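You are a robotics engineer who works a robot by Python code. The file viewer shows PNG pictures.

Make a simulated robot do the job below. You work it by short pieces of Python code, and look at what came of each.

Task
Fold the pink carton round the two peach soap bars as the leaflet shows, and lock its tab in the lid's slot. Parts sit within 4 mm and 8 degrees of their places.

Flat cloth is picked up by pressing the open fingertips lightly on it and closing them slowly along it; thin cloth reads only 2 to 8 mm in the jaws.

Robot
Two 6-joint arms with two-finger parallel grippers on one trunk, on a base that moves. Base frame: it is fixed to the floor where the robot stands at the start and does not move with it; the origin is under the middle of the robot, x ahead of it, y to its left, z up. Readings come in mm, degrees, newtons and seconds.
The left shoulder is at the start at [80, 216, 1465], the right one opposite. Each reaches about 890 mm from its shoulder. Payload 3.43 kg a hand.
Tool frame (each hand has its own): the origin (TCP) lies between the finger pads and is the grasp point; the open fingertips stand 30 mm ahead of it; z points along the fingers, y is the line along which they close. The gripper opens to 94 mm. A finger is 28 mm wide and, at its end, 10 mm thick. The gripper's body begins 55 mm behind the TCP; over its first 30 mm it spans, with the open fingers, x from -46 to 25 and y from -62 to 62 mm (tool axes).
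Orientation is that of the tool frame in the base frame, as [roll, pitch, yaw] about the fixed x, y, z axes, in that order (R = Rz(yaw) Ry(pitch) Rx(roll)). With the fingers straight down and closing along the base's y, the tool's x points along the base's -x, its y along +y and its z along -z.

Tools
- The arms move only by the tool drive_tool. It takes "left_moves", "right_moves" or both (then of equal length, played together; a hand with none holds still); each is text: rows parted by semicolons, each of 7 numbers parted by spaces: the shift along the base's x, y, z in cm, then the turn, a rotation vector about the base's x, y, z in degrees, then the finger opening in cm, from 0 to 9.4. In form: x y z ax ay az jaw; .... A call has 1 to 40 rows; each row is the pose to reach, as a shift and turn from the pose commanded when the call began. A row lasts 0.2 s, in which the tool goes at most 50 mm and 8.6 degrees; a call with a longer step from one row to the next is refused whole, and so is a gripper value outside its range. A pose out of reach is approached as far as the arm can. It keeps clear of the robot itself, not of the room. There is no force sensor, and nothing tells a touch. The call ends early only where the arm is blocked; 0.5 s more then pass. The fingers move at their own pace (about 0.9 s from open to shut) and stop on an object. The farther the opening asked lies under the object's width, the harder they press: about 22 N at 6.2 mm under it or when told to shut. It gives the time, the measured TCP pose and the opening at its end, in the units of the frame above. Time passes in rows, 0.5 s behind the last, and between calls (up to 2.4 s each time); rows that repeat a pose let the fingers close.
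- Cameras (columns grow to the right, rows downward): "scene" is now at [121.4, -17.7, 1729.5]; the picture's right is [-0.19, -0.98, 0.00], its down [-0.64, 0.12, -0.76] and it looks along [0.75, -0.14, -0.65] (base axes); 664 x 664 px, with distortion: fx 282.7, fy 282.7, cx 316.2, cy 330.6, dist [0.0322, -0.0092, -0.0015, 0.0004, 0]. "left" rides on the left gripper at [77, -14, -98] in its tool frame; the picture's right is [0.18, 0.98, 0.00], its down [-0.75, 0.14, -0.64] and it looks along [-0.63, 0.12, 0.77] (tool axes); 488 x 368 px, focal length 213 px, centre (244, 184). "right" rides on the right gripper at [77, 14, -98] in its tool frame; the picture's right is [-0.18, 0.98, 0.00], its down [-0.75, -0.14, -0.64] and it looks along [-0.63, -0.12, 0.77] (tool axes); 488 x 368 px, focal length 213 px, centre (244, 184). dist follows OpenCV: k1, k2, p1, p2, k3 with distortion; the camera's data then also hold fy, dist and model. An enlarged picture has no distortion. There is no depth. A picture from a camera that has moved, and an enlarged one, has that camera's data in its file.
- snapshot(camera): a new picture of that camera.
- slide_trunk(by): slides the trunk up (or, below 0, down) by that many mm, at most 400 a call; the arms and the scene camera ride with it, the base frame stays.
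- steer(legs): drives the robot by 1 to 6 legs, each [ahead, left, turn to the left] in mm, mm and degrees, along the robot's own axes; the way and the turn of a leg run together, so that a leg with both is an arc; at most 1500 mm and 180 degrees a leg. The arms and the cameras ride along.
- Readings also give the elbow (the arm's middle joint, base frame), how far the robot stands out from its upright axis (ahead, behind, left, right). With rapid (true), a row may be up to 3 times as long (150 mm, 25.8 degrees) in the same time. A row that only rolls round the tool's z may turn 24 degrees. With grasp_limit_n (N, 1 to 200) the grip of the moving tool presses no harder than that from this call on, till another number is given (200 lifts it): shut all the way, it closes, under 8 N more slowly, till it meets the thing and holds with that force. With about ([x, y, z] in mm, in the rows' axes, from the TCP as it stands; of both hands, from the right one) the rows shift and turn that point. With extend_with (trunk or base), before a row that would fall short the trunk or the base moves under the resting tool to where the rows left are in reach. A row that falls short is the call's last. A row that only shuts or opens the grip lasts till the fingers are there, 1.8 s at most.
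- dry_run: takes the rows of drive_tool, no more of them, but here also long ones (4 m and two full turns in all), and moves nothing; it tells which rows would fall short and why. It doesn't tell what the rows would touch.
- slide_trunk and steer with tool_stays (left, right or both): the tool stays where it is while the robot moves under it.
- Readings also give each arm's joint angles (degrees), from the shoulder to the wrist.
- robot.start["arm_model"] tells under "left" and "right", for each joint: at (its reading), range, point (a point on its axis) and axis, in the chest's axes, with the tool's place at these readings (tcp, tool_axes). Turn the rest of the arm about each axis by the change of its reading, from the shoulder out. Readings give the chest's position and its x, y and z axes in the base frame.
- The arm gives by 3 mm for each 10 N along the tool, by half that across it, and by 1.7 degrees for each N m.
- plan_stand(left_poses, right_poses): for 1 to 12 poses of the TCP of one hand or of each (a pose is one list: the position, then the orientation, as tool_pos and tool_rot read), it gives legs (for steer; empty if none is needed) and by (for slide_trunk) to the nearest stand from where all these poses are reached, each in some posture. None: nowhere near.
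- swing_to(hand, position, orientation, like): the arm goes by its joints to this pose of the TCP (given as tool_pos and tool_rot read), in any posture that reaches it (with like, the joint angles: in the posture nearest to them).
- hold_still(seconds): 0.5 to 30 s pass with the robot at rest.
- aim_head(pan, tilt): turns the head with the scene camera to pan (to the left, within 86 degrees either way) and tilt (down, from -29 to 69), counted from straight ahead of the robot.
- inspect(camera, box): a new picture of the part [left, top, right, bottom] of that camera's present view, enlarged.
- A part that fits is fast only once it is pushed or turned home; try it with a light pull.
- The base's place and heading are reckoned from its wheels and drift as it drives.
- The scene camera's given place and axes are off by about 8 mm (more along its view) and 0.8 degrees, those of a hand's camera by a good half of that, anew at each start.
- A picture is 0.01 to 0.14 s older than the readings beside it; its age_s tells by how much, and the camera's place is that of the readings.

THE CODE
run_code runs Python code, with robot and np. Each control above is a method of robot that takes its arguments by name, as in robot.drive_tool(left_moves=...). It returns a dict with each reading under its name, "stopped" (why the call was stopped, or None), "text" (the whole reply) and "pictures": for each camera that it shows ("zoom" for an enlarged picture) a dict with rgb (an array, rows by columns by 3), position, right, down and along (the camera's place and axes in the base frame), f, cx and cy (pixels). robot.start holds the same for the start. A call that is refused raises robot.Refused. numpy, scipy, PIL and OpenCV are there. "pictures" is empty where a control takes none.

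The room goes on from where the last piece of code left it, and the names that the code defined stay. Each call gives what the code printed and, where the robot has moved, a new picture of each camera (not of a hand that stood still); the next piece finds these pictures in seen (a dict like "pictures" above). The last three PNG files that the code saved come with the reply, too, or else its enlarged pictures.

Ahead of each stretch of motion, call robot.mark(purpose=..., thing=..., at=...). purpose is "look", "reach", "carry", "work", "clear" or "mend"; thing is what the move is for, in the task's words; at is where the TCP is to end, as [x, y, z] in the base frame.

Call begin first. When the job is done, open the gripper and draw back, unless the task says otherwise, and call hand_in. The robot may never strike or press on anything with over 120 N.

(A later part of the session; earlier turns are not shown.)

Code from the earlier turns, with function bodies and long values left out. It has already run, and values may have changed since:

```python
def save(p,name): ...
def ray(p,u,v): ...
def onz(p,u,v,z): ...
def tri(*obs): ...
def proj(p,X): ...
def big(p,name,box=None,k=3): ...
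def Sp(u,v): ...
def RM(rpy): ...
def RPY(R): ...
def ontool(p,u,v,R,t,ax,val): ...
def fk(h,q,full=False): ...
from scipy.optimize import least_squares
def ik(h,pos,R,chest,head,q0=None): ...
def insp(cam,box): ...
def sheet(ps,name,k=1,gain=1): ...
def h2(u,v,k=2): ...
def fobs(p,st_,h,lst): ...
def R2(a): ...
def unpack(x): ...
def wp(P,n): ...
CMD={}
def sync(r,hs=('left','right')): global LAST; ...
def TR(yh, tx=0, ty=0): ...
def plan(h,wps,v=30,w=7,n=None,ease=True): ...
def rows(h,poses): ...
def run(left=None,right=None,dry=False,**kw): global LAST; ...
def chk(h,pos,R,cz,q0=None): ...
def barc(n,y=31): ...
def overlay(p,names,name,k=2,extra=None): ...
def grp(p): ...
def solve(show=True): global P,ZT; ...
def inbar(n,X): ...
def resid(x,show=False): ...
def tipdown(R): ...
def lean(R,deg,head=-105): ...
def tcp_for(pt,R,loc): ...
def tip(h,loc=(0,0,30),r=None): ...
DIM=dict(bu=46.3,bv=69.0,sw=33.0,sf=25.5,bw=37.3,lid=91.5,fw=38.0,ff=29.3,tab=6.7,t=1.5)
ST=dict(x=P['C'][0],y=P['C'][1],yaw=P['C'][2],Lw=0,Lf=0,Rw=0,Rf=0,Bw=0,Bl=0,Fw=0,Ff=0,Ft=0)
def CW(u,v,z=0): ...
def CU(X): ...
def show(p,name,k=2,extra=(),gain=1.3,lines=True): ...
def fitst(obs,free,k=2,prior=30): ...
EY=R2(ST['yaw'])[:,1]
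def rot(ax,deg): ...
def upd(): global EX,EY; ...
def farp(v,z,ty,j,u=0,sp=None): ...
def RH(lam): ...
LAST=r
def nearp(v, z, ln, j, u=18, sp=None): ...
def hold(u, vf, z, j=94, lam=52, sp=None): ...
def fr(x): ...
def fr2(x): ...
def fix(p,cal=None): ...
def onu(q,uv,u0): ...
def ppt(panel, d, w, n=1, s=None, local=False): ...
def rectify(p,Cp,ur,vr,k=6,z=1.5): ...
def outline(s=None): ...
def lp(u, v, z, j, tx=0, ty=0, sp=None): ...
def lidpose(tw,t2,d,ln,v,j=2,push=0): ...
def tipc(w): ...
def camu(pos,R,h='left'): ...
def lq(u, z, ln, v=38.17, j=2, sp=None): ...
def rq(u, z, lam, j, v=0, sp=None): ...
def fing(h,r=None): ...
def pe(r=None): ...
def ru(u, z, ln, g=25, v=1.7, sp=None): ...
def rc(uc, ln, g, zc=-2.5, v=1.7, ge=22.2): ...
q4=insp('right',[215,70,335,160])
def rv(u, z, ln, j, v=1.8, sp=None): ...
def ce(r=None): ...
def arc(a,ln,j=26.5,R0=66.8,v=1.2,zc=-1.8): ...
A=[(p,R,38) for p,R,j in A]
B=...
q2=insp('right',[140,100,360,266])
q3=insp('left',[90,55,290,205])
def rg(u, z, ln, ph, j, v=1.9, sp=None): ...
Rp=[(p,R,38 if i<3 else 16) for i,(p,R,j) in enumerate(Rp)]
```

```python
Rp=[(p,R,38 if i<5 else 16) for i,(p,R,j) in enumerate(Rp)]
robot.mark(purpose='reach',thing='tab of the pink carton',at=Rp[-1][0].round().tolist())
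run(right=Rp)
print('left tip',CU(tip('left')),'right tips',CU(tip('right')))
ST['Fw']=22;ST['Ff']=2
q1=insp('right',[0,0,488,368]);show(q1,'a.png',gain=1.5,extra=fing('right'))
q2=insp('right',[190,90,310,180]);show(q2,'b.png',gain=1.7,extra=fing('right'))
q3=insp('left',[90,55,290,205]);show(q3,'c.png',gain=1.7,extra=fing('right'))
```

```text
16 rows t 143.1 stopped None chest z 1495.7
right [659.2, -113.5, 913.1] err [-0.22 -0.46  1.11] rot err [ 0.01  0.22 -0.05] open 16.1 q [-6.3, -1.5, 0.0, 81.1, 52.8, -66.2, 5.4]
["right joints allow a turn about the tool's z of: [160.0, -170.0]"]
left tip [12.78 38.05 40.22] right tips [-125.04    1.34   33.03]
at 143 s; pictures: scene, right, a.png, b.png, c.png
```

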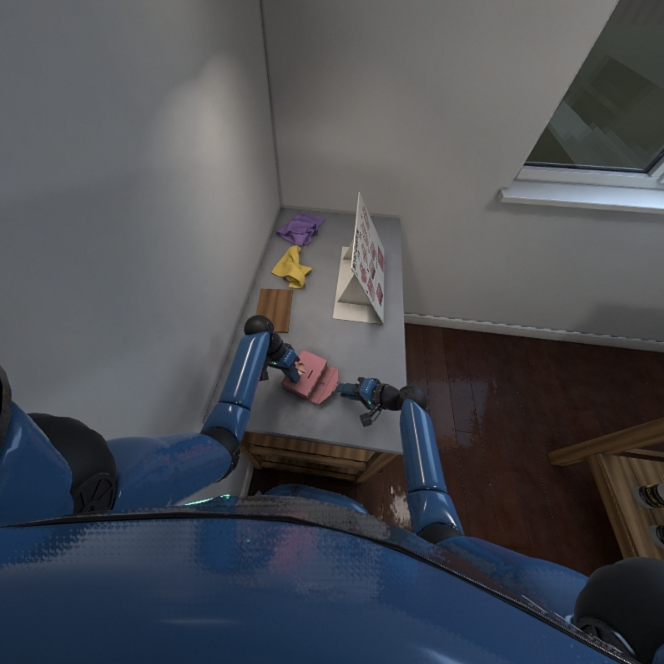

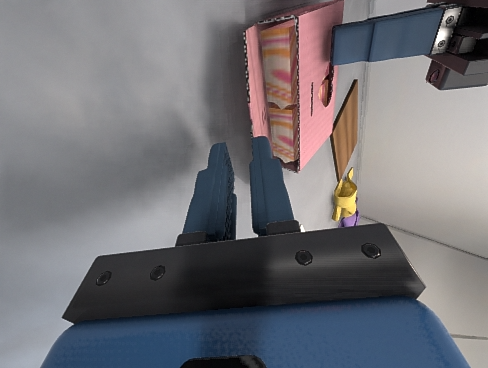

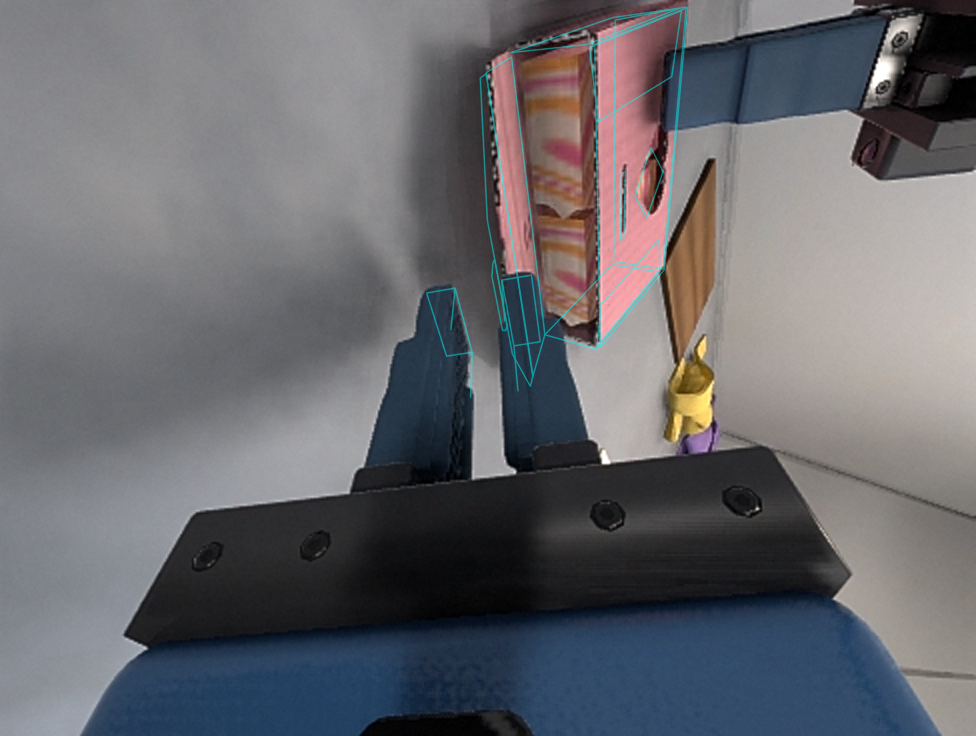

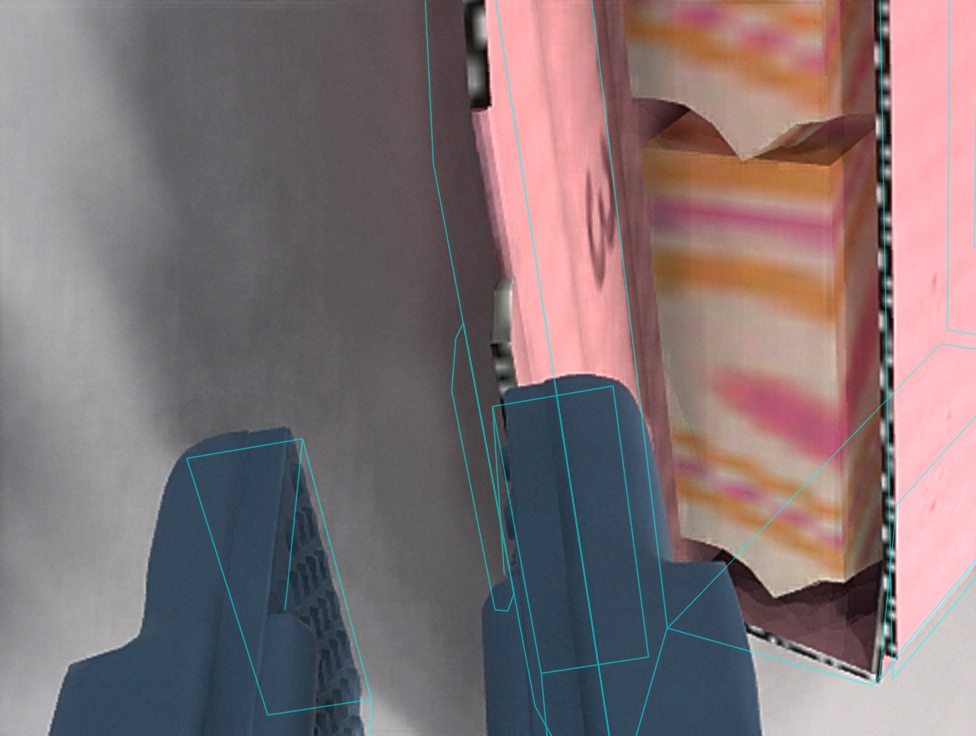

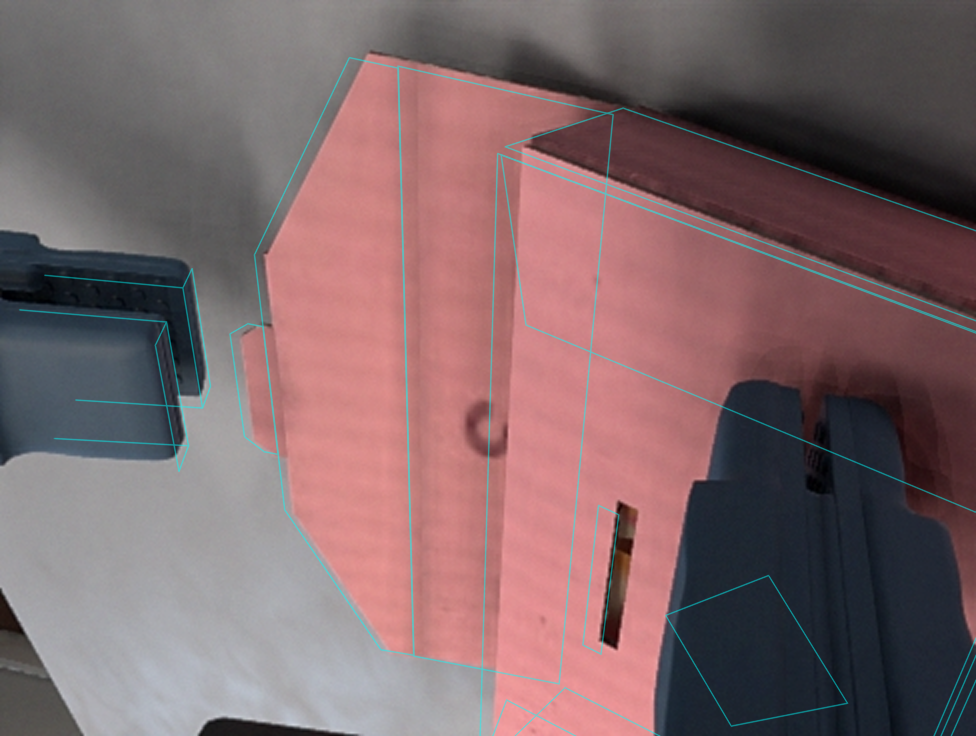

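```python
S1=insp('scene',[300,364,348,412]);show(S1,'a.png',gain=1.4,lines=False)
R1=insp('right',[225,10,335,180]);show(R1,'b.png',gain=1.5,lines=False)
L1=insp('left',[110,60,250,200]);show(L1,'c.png',gain=1.6,lines=False)
print(R1['rgb'].shape,L1['rgb'].shape)
```

```text
(368, 488, 3) (368, 488, 3)
at 143 s; pictures: a.png, b.png, c.png
```

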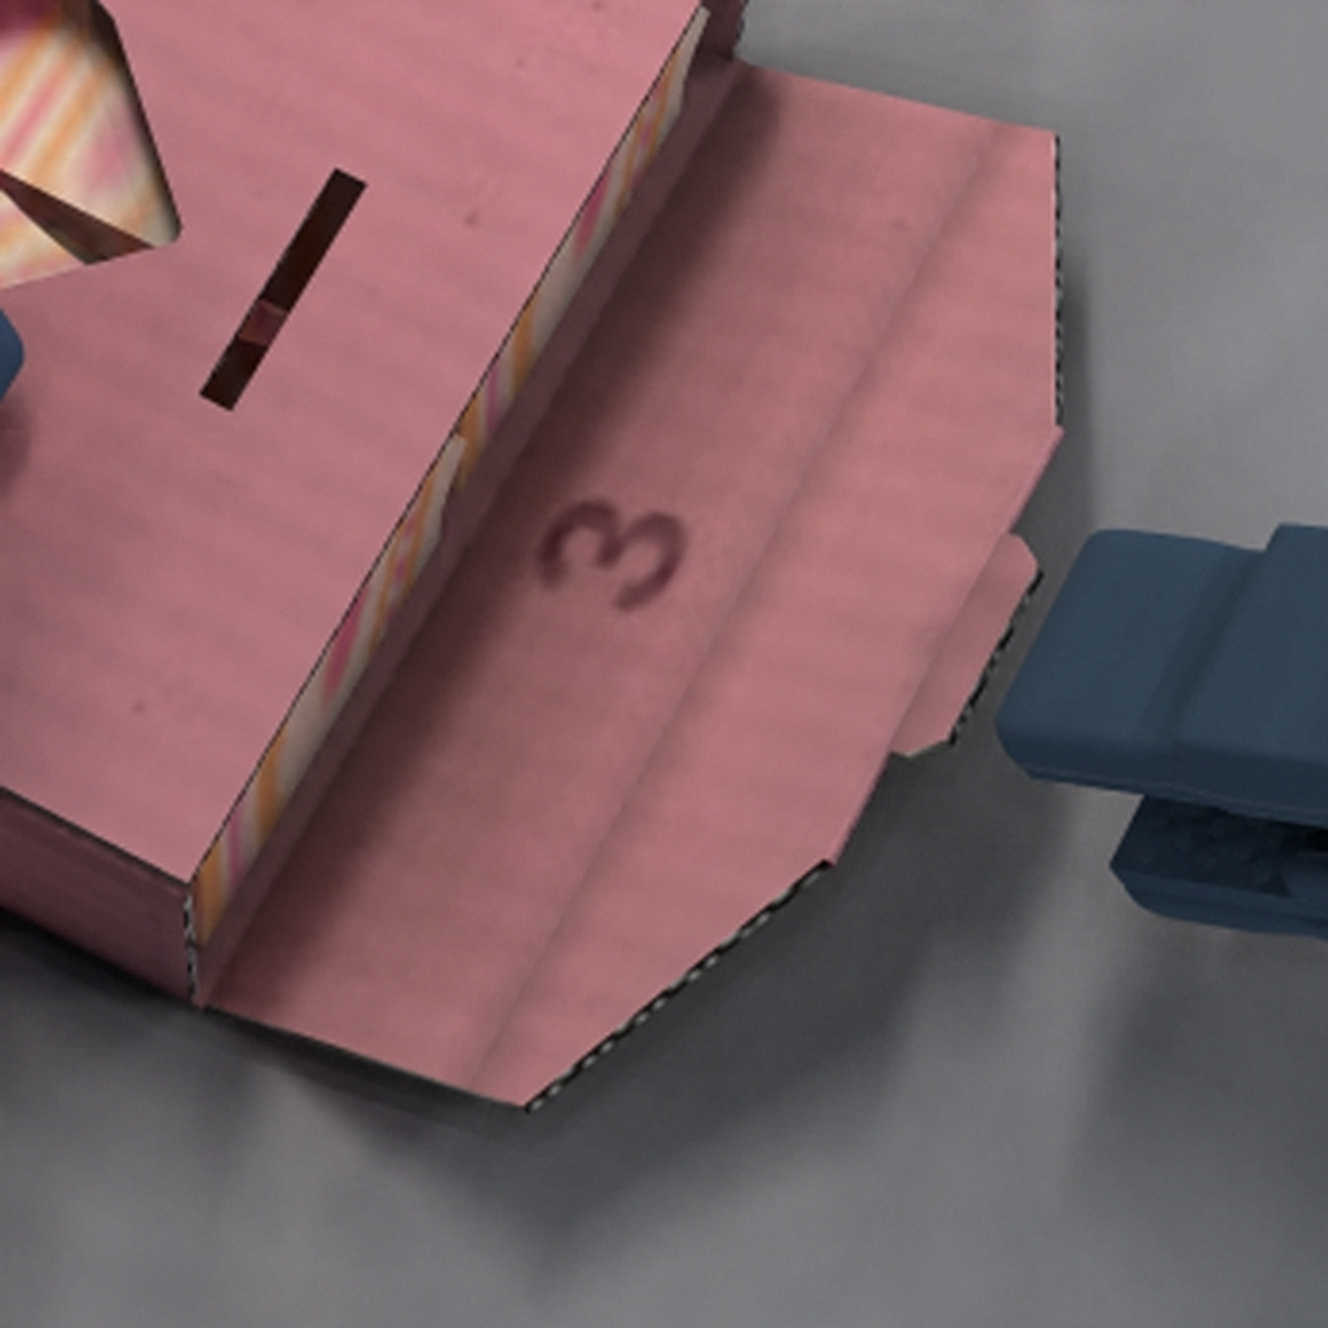

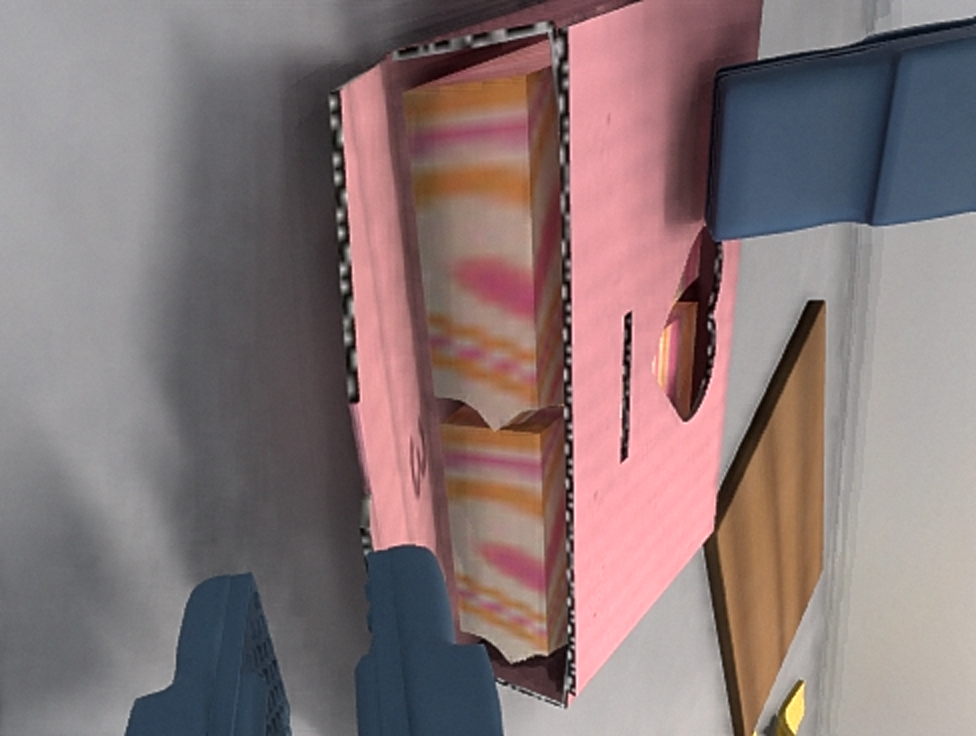

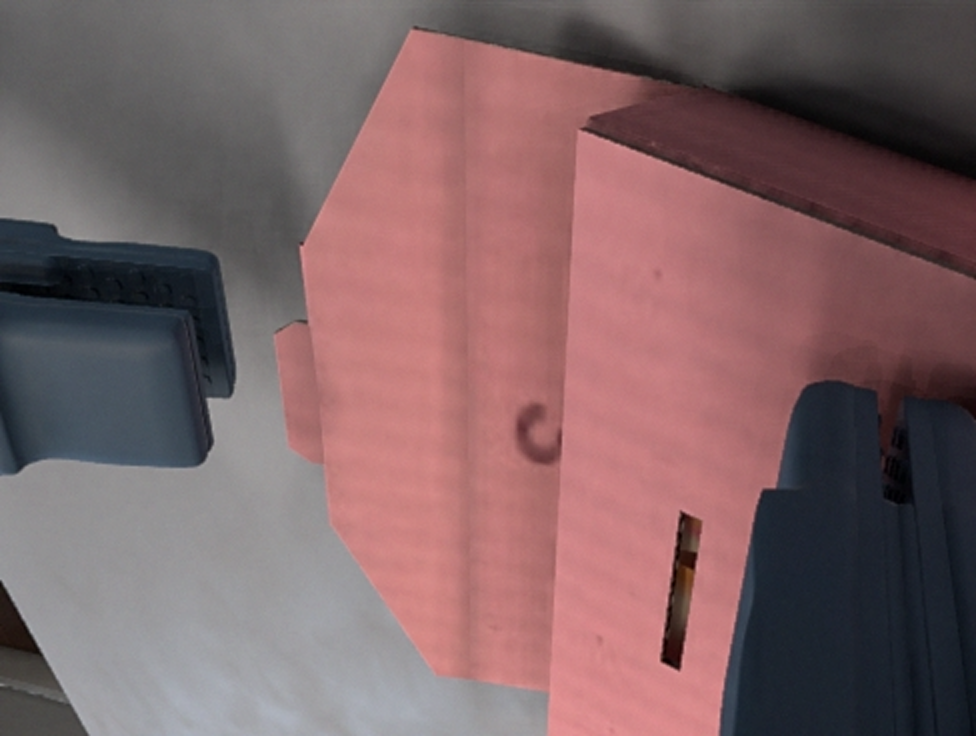

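```python
def gfit(obs,free,fdim=(),k=2,apply=True,r=None,po=1.5,verbose=True):
    r=r or LAST;D0=dict(DIM);cams=['left','right'];qs=[fix(p) for p,d in obs]
    def un(x):
        s=dict(ST);s.update(zip(free,x));DIM.update(zip(fdim,x[len(free):]));o=x[len(free)+len(fdim):]
        return s,{'left':o[0:3],'right':o[3:6],'scene':np.zeros(3),'hand':o[6:9]}
    x0=np.r_[[ST[n] for n in free],[D0[n] for n in fdim],np.zeros(9)]
    def f(x):
        s,o=un(x);e=[]
        for (p,d),q in zip(obs,qs):
            for n,uv in d:
                if n[0]=='T': X=tip('right',n[1:],r)+o['hand']
                else:
                    n=list(n)
                    if isinstance(n[1],str): n[1]=DIM[n[1]]
                    X=ppt(*n,s=s)
                X=X-o[p['cam']];e+=list((proj(q,X)-h2(*uv,k))*np.linalg.norm(X-q['position'])/p['f'])
        return np.r_[e,(x-x0)[:len(free)]/100,(x-x0)[len(free):len(free)+len(fdim)]*.15,(x-x0)[-9:]*.3/po/2]
    so=least_squares(f,x0);s,o=un(so.x);D1=dict(DIM)
    if apply: ST.update({n:float(s[n]) for n in free});upd()
    else: DIM.update(D0)
    print({n:round(float(s[n]),1) for n in s},{n:round(float(D1[n]),1) for n in fdim},{n:R2(s['yaw']).T@v for n,v in o.items() if n!='scene'})
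    if verbose:
        i=0
        for p,d in obs: print(p['cam'],np.round(so.fun[i:i+2*len(d)].reshape(-1,2),1).tolist());i+=2*len(d)
    return s,o
SLOT=lambda a,b,c,d:[(('Bl',64.5,16.4,-1),a),(('Bl',68.7,16.4,-1),b),(('Bl',64.5,-16.4,-1),c),(('Bl',68.7,-16.4,-1),d)]
oS=[(('Bl',92.3,68.5,-1),(189,880))]+SLOT((200,393),(231,411),(336,168),(367,185))+[(('Fw',1,68.4,1),(208,1006)),(('Fw',1,-68.4,1),(745,63)),(('Ff',0,68.4,1),(470,1090)),(('Ff',0,-68.4,1),(1000,120)),(('Ff',8.3,68.4,1),(526,1104)),(('Ff',8.3,-68.4,1),(1055,133)),(('Ff','ff',29.8,1),(826,858)),(('Ff','ff',-29.8,1),(1056,428)),(('Ft',0,15,1),(890,752)),(('Ft',0,-15,1),(1008,533)),(('Ft','tab',12,.85),(950,738)),(('Ft','tab',-12,.85),(1036,570)),(('T',13.7,-9.2,29.8),(1110,866))]
oL=[(('Ff',8.3,68.4,1),(414,29)),(('Ff',0,68.4,1),(463,39)),(('Ff','ff',29.8,1),(303,246)),(('Ft',0,15,1),(308,324)),(('Ft','tab',12,.85),(274,338)),(('Ft','tab',-12,.85),(289,448)),(('Ft',0,-15,1),(323,464)),(('Ff','ff',-29.8,1),(331,523)),(('Ff',8.3,-68.4,1),(438,675)),(('Bl',92.3,68.5,-1),(581,130))]+SLOT((702,519),(680,511),(679,670),(660,662))+[(('T',13.7,-9.2,29.8),(212,272)),(('T',-13.7,-9.2,29.8),(229,397))]
oR=[(('Bl',92.3,68.5,-1),(570,27)),(('Bl',92.3,-68.5,-1),(577,696))]+SLOT((632,311),(625,315),(627,458),(620,462))+[(('Ff',8.3,68.4,1),(342,91)),(('Ff','ff',29.8,1),(359,402))]
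oR2=[(('Ff','ff',29.8,1),(490,107)),(('Ft',0,15,1),(512,280)),(('Ft','tab',12,.85),(511,343)),(('T',13.7,-9.2,29.8),(289,428)),(('T',13.7,9.2,29.8),(506,392))]
ST0=dict(ST);DIM0=dict(DIM)
s,o=gfit([(S1,oS),(L1,oL),(R1,oR),(q2,oR2)],['x','y','yaw','Bw','Bl','Fw','Ff','Ft'],['fw','ff','tab','bw'],apply=False)
```

```text
{'x': 792.6, 'y': -186.0, 'yaw': -28.4, 'Lw': 92.0, 'Lf': 88.0, 'Rw': 90.0, 'Rf': 90.0, 'Bw': 92.4, 'Bl': 87.5, 'Fw': 25.8, 'Ff': 1.1, 'Ft': 3.3} {'fw': 38.1, 'ff': 28.8, 'tab': 6.5, 'bw': 35.4} {'left': array([-0.8 , -1.26,  2.04]), 'right': array([ 0.49, -2.43,  0.12]), 'hand': array([-0.92,  0.35,  1.92])}
scene [[0.0, 0.3], [-0.0, 0.2], [0.0, -0.1], [-0.0, 0.1], [0.0, -0.1], [-0.1, -0.4], [0.2, 0.2], [-0.5, -0.3], [-0.2, 0.1], [-0.2, 0.3], [0.1, 0.0], [0.5, 0.1], [0.5, 0.1], [-0.2, -0.3], [-0.5, -0.0], [-0.4, 0.1], [0.4, -0.6], [0.3, 0.3]]
left [[-0.5, 0.1], [0.5, 0.3], [-0.4, 0.0], [0.4, 0.2], [0.1, -0.8], [-0.1, -0.3], [0.3, 0.1], [-0.1, 0.4], [-0.5, -0.2], [-0.6, -0.1], [0.2, 0.2], [0.2, -0.1], [0.3, 0.1], [0.2, -0.2], [-0.4, -0.1], [0.5, 0.5]]
right [[-0.2, -0.0], [-0.1, 0.1], [0.1, -0.3], [-0.3, 0.3], [0.4, -0.5], [0.2, 0.4], [-0.4, 0.1], [-0.0, 0.4]]
right [[-0.1, 0.3], [0.3, -0.4], [0.1, -0.2], [-0.2, -0.0], [0.2, -0.2]]
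at 143 s; pictures: none, as the robot has not moved
```

```python
s,o=gfit([(S1,oS),(L1,oL),(R1,oR),(q2,oR2)],['x','y','yaw','Bw','Bl','Fw','Ff','Ft'],['fw','ff','tab','bw'],apply=True,verbose=False)
ER=CU(tip('right')+o['hand'])-tipc(CMD['right']);print('real-cmd',ER,'cmd tips',tipc(CMD['right']),'left cmd',tipc(CMD['left']))
def fp(fw,ins,ln,g=16,up=0,sp=None):   # upper pad's tip edge on the flap, 'ins' mm inside the tab's crease
    s=dict(ST,Fw=fw,Ff=1);X=ppt('Ff',DIM['ff']-ins,0,1+up,s=s,local=True)-ER
    if ln>fw+1: X[2]+=8*np.sin(np.radians(ln-fw-1))
    R=rot(EY,ln)@TR(ST['yaw']);w=(tcp_for(CW(*X),R,(0,g/2,30)),R,g);return w+((sp,) if sp else ())
Rp=plan('right',[fp(25.8,-1,-46,up=7),fp(25.8,8,-37,up=3),fp(24,13,-24),fp(18,13,-8)],v=10,w=6.5)
for p,R,j in Rp: print(CU(p+R@np.array([0,8,30.]))+ER,CU(p+R@np.array([0,-8,30.]))+ER)
run(right=Rp,dry=True)
```

```text
{'x': 792.6, 'y': -186.0, 'yaw': -28.4, 'Lw': 92.0, 'Lf': 88.0, 'Rw': 90.0, 'Rf': 90.0, 'Bw': 92.4, 'Bl': 87.5, 'Fw': 25.8, 'Ff': 1.1, 'Ft': 3.3} {'fw': 38.1, 'ff': 28.8, 'tab': 6.5, 'bw': 35.4} {'left': array([-0.8 , -1.26,  2.04]), 'right': array([ 0.49, -2.43,  0.12]), 'hand': array([-0.92,  0.35,  1.92])}
real-cmd [-0.95 -0.21  2.95] cmd tips [-128.2     0.99   32.  ] left cmd [ 7.97 38.13 37.5 ]
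[-118.77    0.55   40.5 ] [-128.93    0.5    28.14]
[-109.4     0.14   38.8 ] [-120.16    0.12   26.96]
[-102.58   -0.02   35.75] [-114.2    -0.02   24.74]
[-98.58  -0.    30.04] [-111.35   -0.     20.41]
[-96.76  -0.    26.52] [-110.54   -0.     18.38]
[-96.21  -0.    23.63] [-110.82   -0.     17.09]
[-96.51  -0.    21.17] [-111.76   -0.     16.32]
[-97.52   0.    19.17] [-113.22    0.     16.05]
[-98.36   0.    18.37] [-114.2     0.     16.14]
9 rows: every row is in reach
at 143 s; pictures: scene
```

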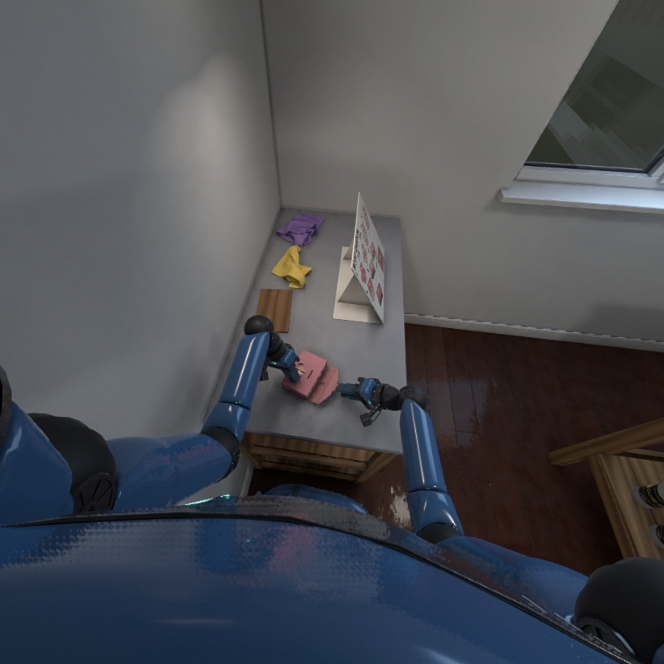

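```python
robot.mark(purpose='work',thing='tab of the pink carton',at=Rp[-1][0].round().tolist())
run(right=Rp)
print('left tip',CU(tip('left')),'right pad edge',pe())
ST['Fw']=18;ST['Ft']=35
q2=insp('right',[200,120,290,188]);show(q2,'b.png',gain=1.9,lines=False)
q3=insp('left',[100,55,250,168]);show(q3,'c.png',gain=1.8)
```

```text
9 rows t 145.4 stopped None chest z 1495.7
right [695.2, -134.9, 908.7] err [-1.15 -1.15  3.17] rot err [ 0.01  0.22 -0.19] open 16.3 q [-28.3, 12.6, 0.0, 77.0, 5.5, -84.1, 44.3]
["right joints allow a turn about the tool's z of: [120.0, -210.0]"]
left tip [ 9.22 37.92 40.3 ] right pad edge [-113.97   -1.4    16.35]
at 146 s; pictures: scene, right, b.png, c.png
```

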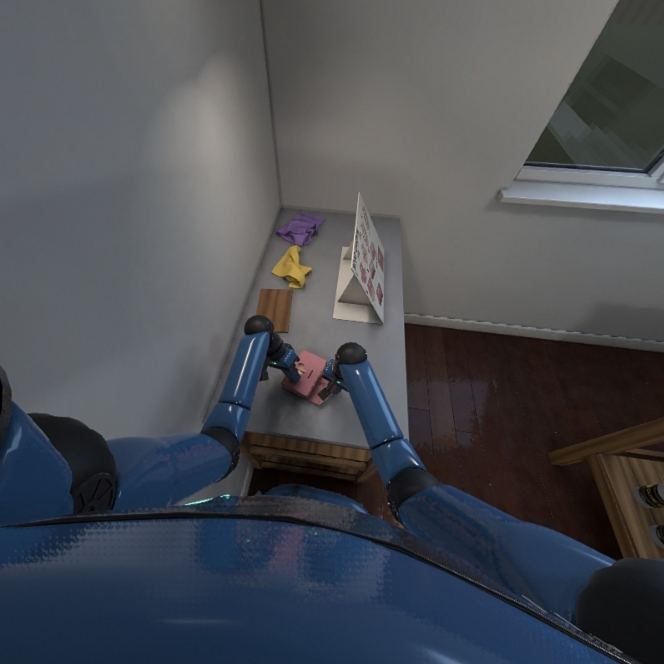

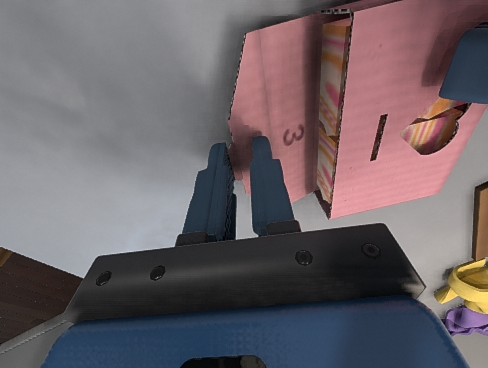

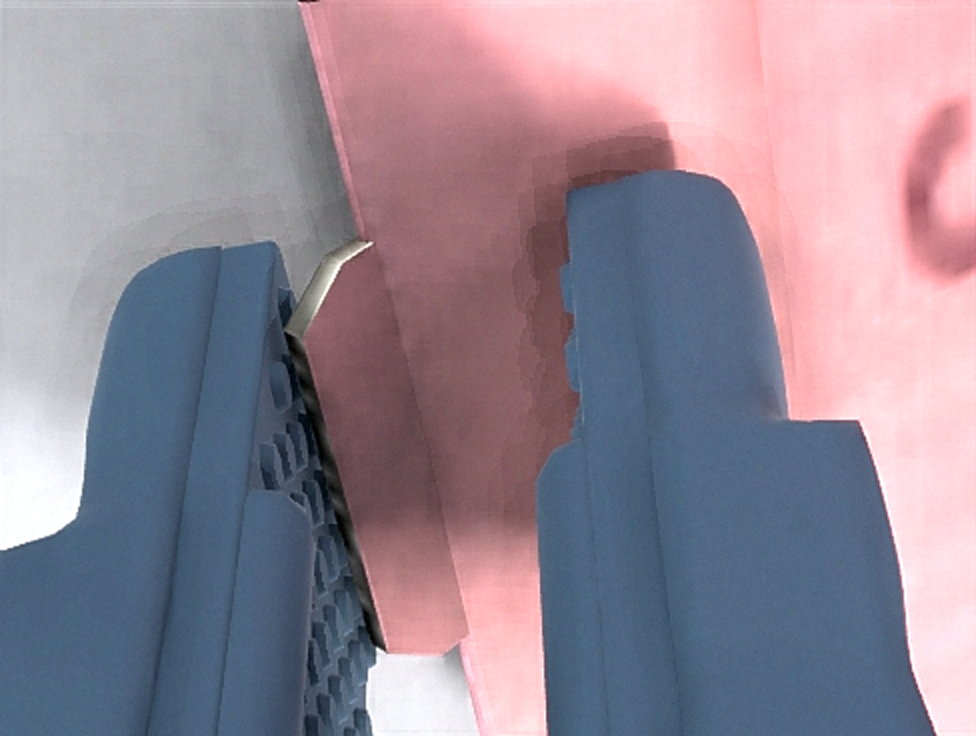

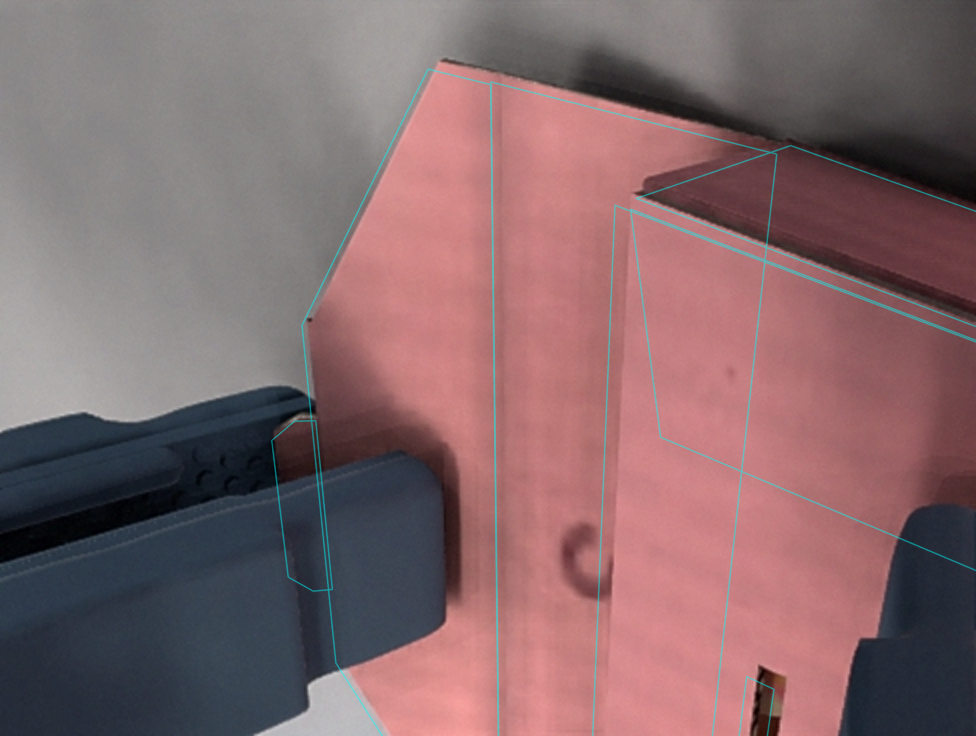

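```python
Rp=plan('right',[fp(11,14.3,-3),fp(4,15.2,1),fp(0,15.4,4,up=-1.2)],v=6,w=4)
for p,R,j in Rp: print(CU(p+R@np.array([0,8,30.]))+ER,CU(p+R@np.array([0,-8,30.]))+ER)
run(right=Rp)
print('left tip',CU(tip('left')),'right pad edge',pe())
ST['Fw']=0;ST['Ft']=80
q2=insp('right',[200,120,282,182]);show(q2,'b.png',gain=1.9,lines=False)
q3=insp('left',[130,80,212,142]);show(q3,'c.png',gain=1.9,lines=False)
```

```text
[-98.56   0.    16.5 ] [-114.45    0.     14.7 ]
[-98.85   0.    12.42] [-114.82    0.     11.45]
[-98.97   0.     7.76] [-114.96    0.      7.62]
[-99.     0.     3.13] [-114.99    0.      3.82]
[-99.01  -0.     0.95] [-114.97   -0.      2.07]
5 rows t 146.8 stopped None chest z 1495.8
right [698.1, -137.1, 893.6] err [-3.14 -0.71  3.59] rot err [ 0.05  0.09 -0.19] open 15.8 q [-32.4, 19.3, 0.0, 64.9, -2.6, -87.2, 49.0]
["right joints allow a turn about the tool's z of: [120.0, -220.0]"]
left tip [ 9.22 37.92 40.3 ] right pad edge [-116.4    -1.88    2.72]
at 147 s; pictures: scene, right, b.png, c.png
```

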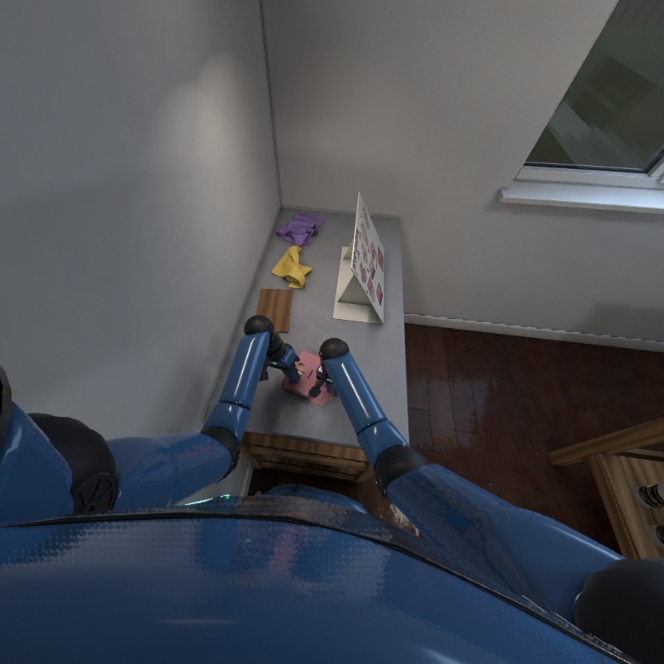

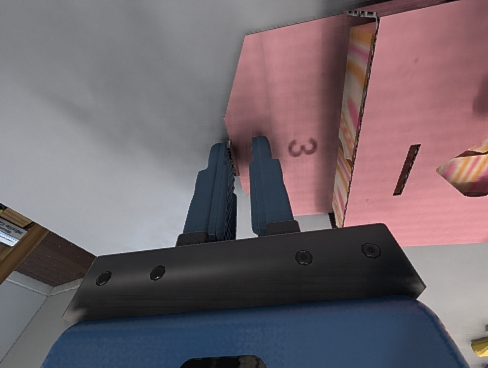

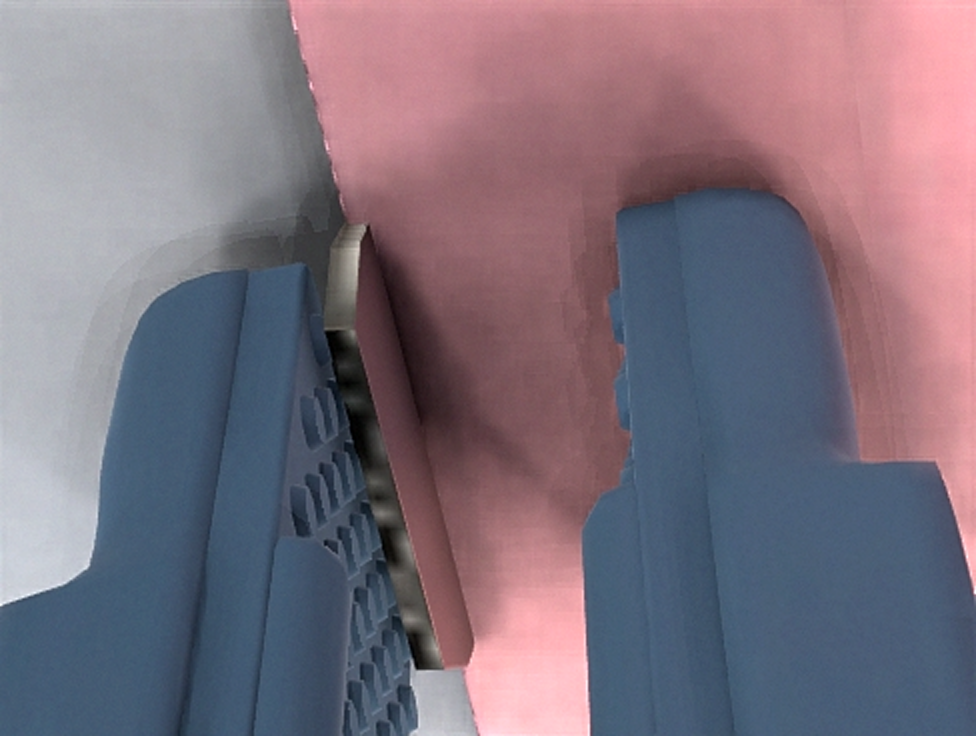

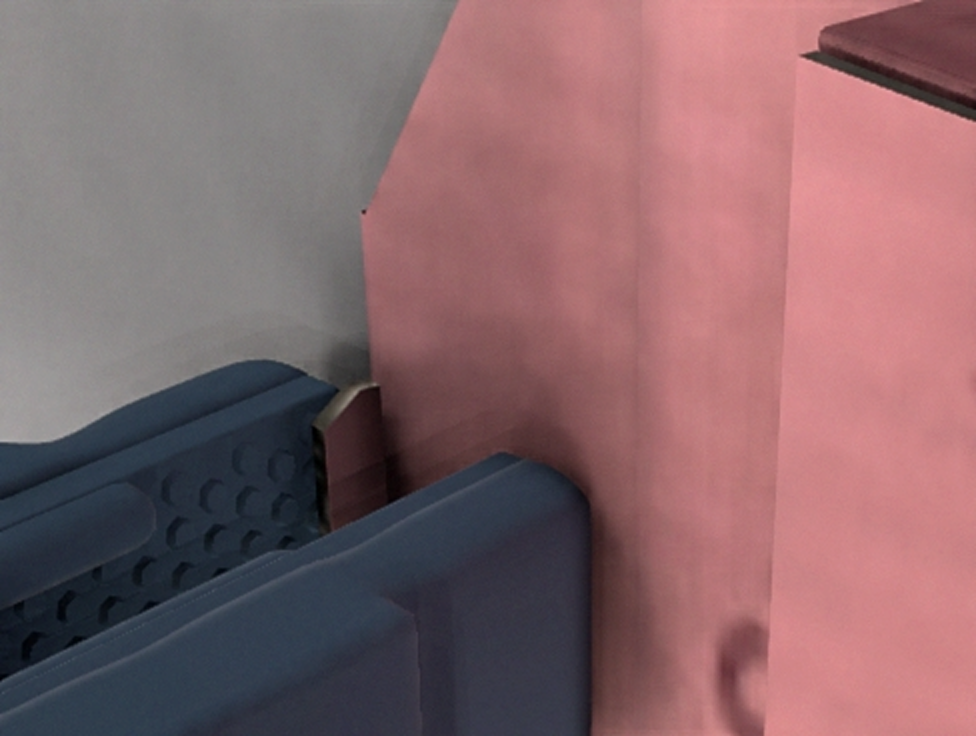

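```python
Rp=[fp(0,i,l,up=u) for i,l,u in ((16.4,5.3,-2.6),(17.8,7,-3.3),(19.6,8,-3.4),(21.2,8,-3.4))]
run(right=Rp)
print('left tip',CU(tip('left')),'right pad edge',pe())
q2=insp('right',[200,120,282,182]);show(q2,'b.png',gain=1.9,lines=False)
q3=insp('left',[130,80,212,142]);show(q3,'c.png',gain=1.9,lines=False)
```

```text
4 rows t 147.9 stopped None chest z 1497.4
right [701.7, -138.5, 892.8] err [-6.49  1.65  4.2 ] rot err [ 0.1   0.4  -0.09] open 14.2 q [-34.0, 22.4, 0.0, 59.6, -5.4, -88.6, 50.7]
["right joints allow a turn about the tool's z of: [120.0, -220.0]"]
left tip [ 8.92 37.57 40.05] right pad edge [-113.94   -1.46    2.64]
at 148 s; pictures: scene, right, b.png, c.png
```

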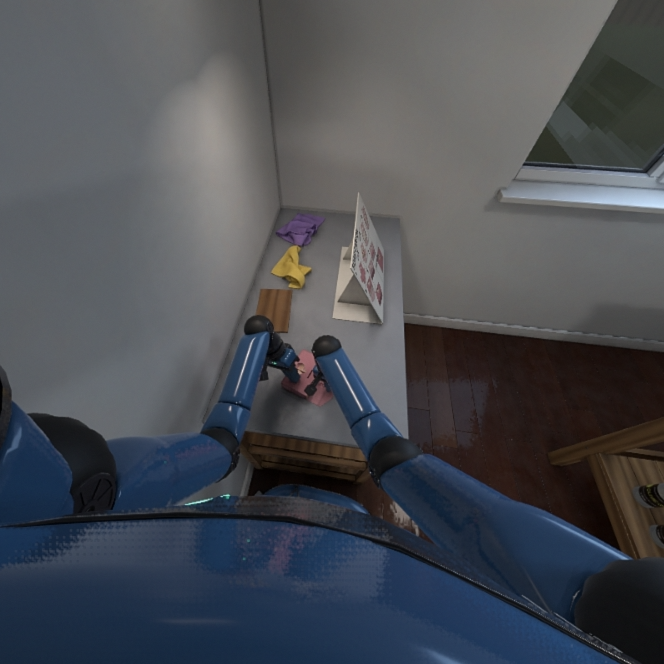

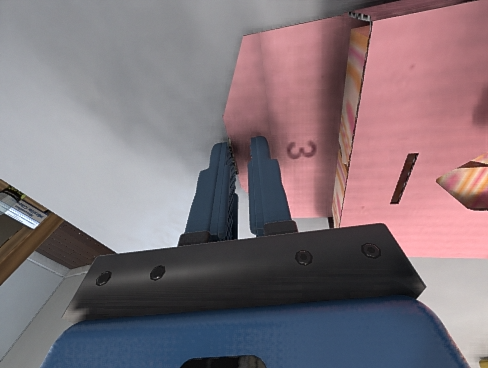

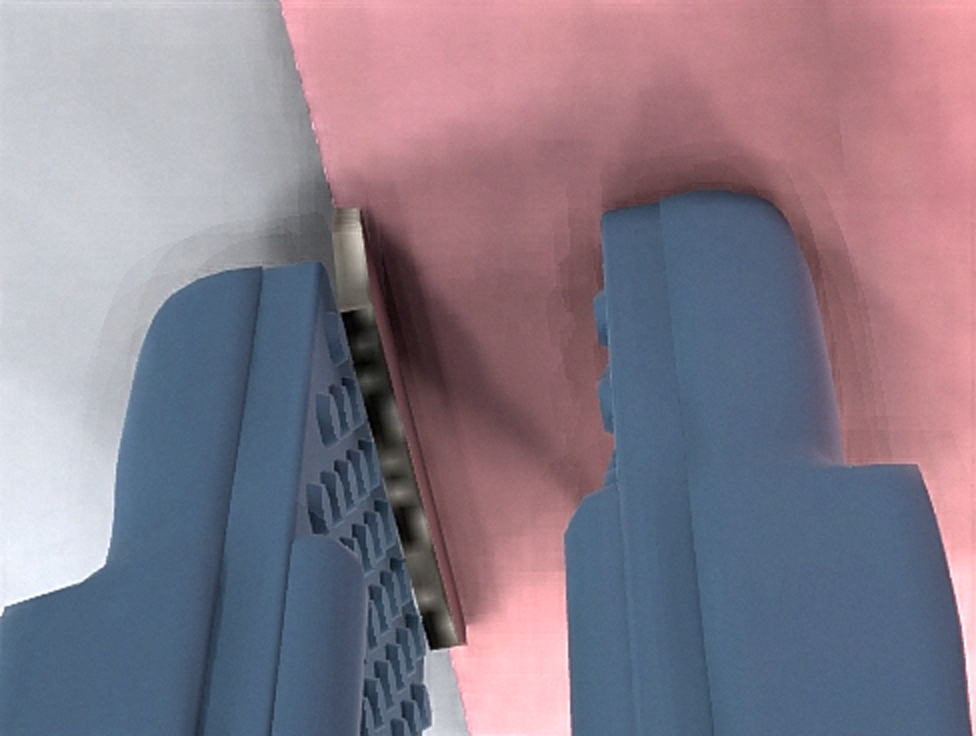

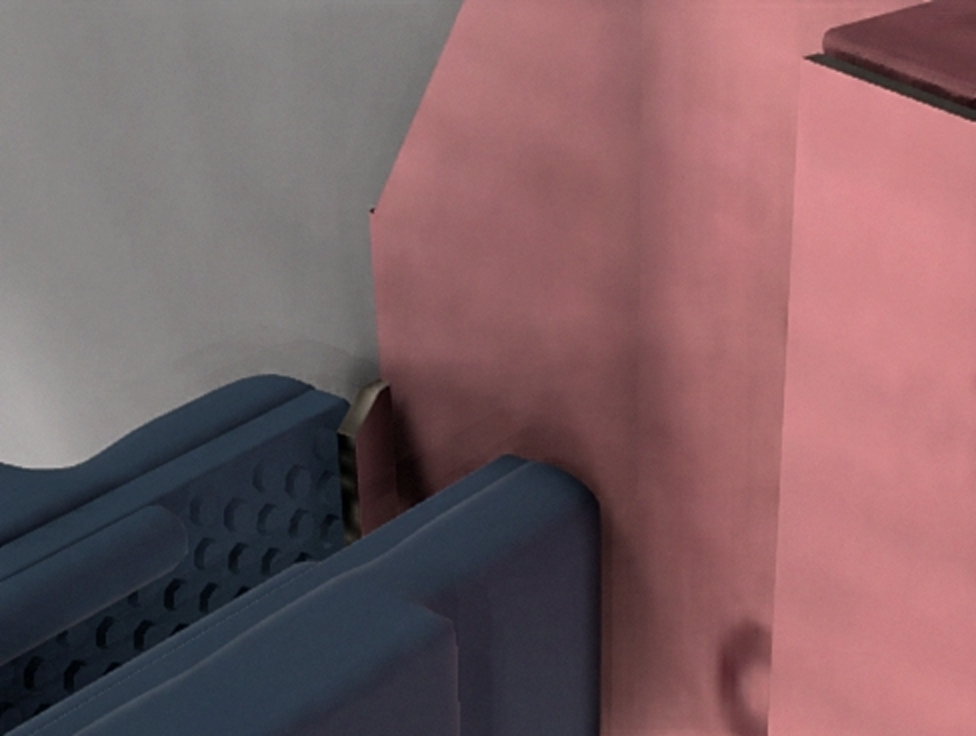

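```python
run(right=[fp(0,20.8,8,up=-2.3),fp(0,20.8,8,up=-1.3)])
print('left tip',CU(tip('left')),'right pad edge',pe())
q2=insp('right',[200,120,282,182]);show(q2,'b.png',gain=1.9,lines=False)
q3=insp('left',[130,80,212,142]);show(q3,'c.png',gain=1.9,lines=False)
q1=insp('scene',[262,320,362,420]);show(q1,'a.png',gain=1.3,k=1)
```

```text
2 rows t 148.9 stopped None chest z 1496.7
right [702.5, -139.9, 893.3] err [-5.37  0.08  2.59] rot err [0.1  0.4  0.01] open 15.7 q [-34.0, 22.3, 0.0, 60.0, -5.4, -88.8, 50.7]
["right joints allow a turn about the tool's z of: [120.0, -220.0]"]
left tip [ 9.41 37.68 39.97] right pad edge [-113.32   -2.33    3.25]
at 150 s; pictures: scene, right, b.png, c.png, a.png
```

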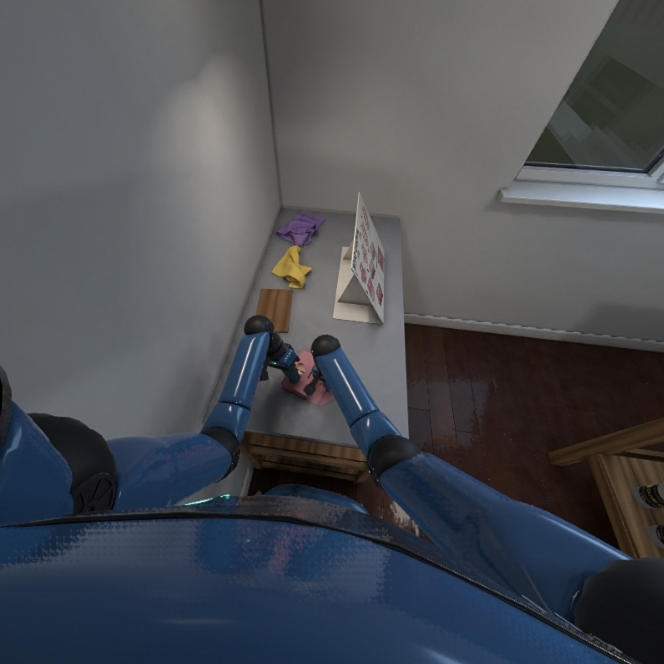

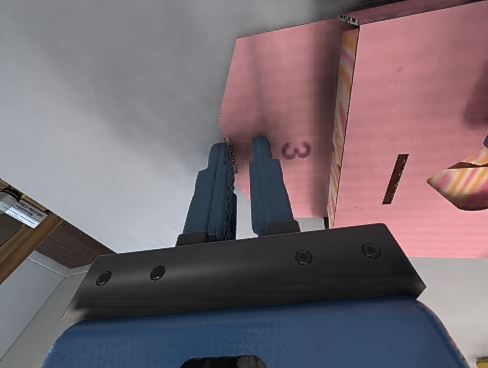

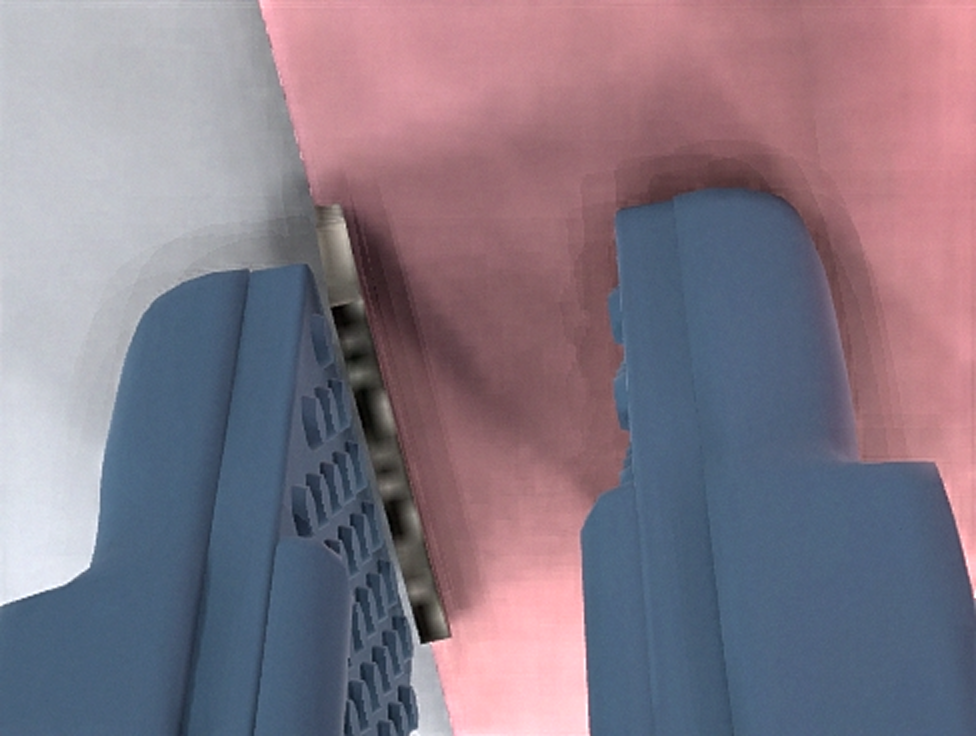

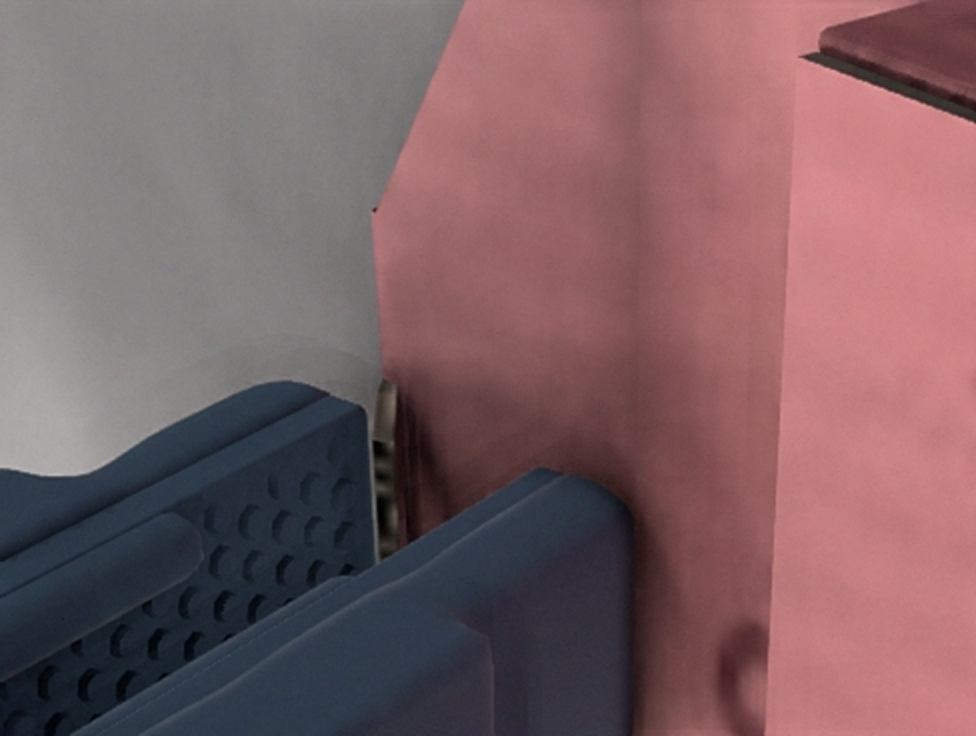

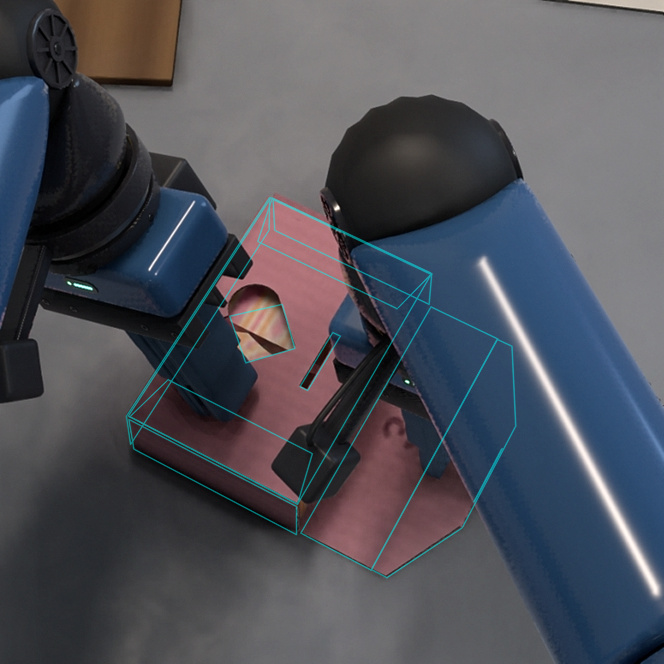

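```python
def tabang(obs,fw=0,ff=0,L=6.5):
    for p,hp,tp in obs:
        q=fix(p);d=h2(*tp,2)-h2(*hp,2);best=[]
        for th in np.arange(0,170,1.):
            s=dict(ST,Fw=fw,Ff=ff,Ft=th);m=proj(q,ppt('Ft',L,12,0,s=s))-proj(q,ppt('Ft',0,15,0,s=s));best.append((np.linalg.norm(m-d)*2,th))
        print(p['cam'],sorted(best)[:1])
tabang([(q2,(330,208),(345,303)),(q3,(388,381),(384,442))])
q4=insp('left',[148,102,184,129]);show(q4,'c.png',gain=2.4,lines=False)
```

```text
Traceback (most recent call last):
  File "code124", line 7, in <module>
    tabang([(q2,(330,208),(345,303)),(q3,(388,381),(384,442))])
    ~~~~~~^^^^^^^^^^^^^^^^^^^^^^^^^^^^^^^^^^^^^^^^^^^^^^^^^^^^^
  File "code124", line 3, in tabang
    q=fix(p);d=h2(*tp,2)-h2(*hp,2);best=[]
               ~~~~~~~~~^~~~~~~~~~
TypeError: unsupported operand type(s) for -: 'tuple' and 'tuple'
at 150 s; pictures: none, as the robot has not moved
```

```python
def tabang(obs,fw=0,ff=0,L=6.5):
    for p,hp,tp in obs:
        q=fix(p);d=np.array(h2(*tp,2))-np.array(h2(*hp,2));best=[]
        for th in np.arange(0,170,1.):
            s=dict(ST,Fw=fw,Ff=ff,Ft=th);m=proj(q,ppt('Ft',L,12,0,s=s))-proj(q,ppt('Ft',0,15,0,s=s));best.append((round(float(np.linalg.norm(m-d)*2),1),float(th)))
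        print(p['cam'],sorted(best)[:3])
tabang([(q2,(330,208),(345,303)),(q3,(388,381),(384,442))])
q4=insp('left',[148,102,184,129]);show(q4,'c.png',gain=2.4,lines=False)
```

```text
right [(6.3, 103.0), (6.5, 104.0), (6.8, 102.0)]
left [(1.4, 128.0), (1.7, 129.0), (2.1, 127.0)]
at 150 s; pictures: c.png
```

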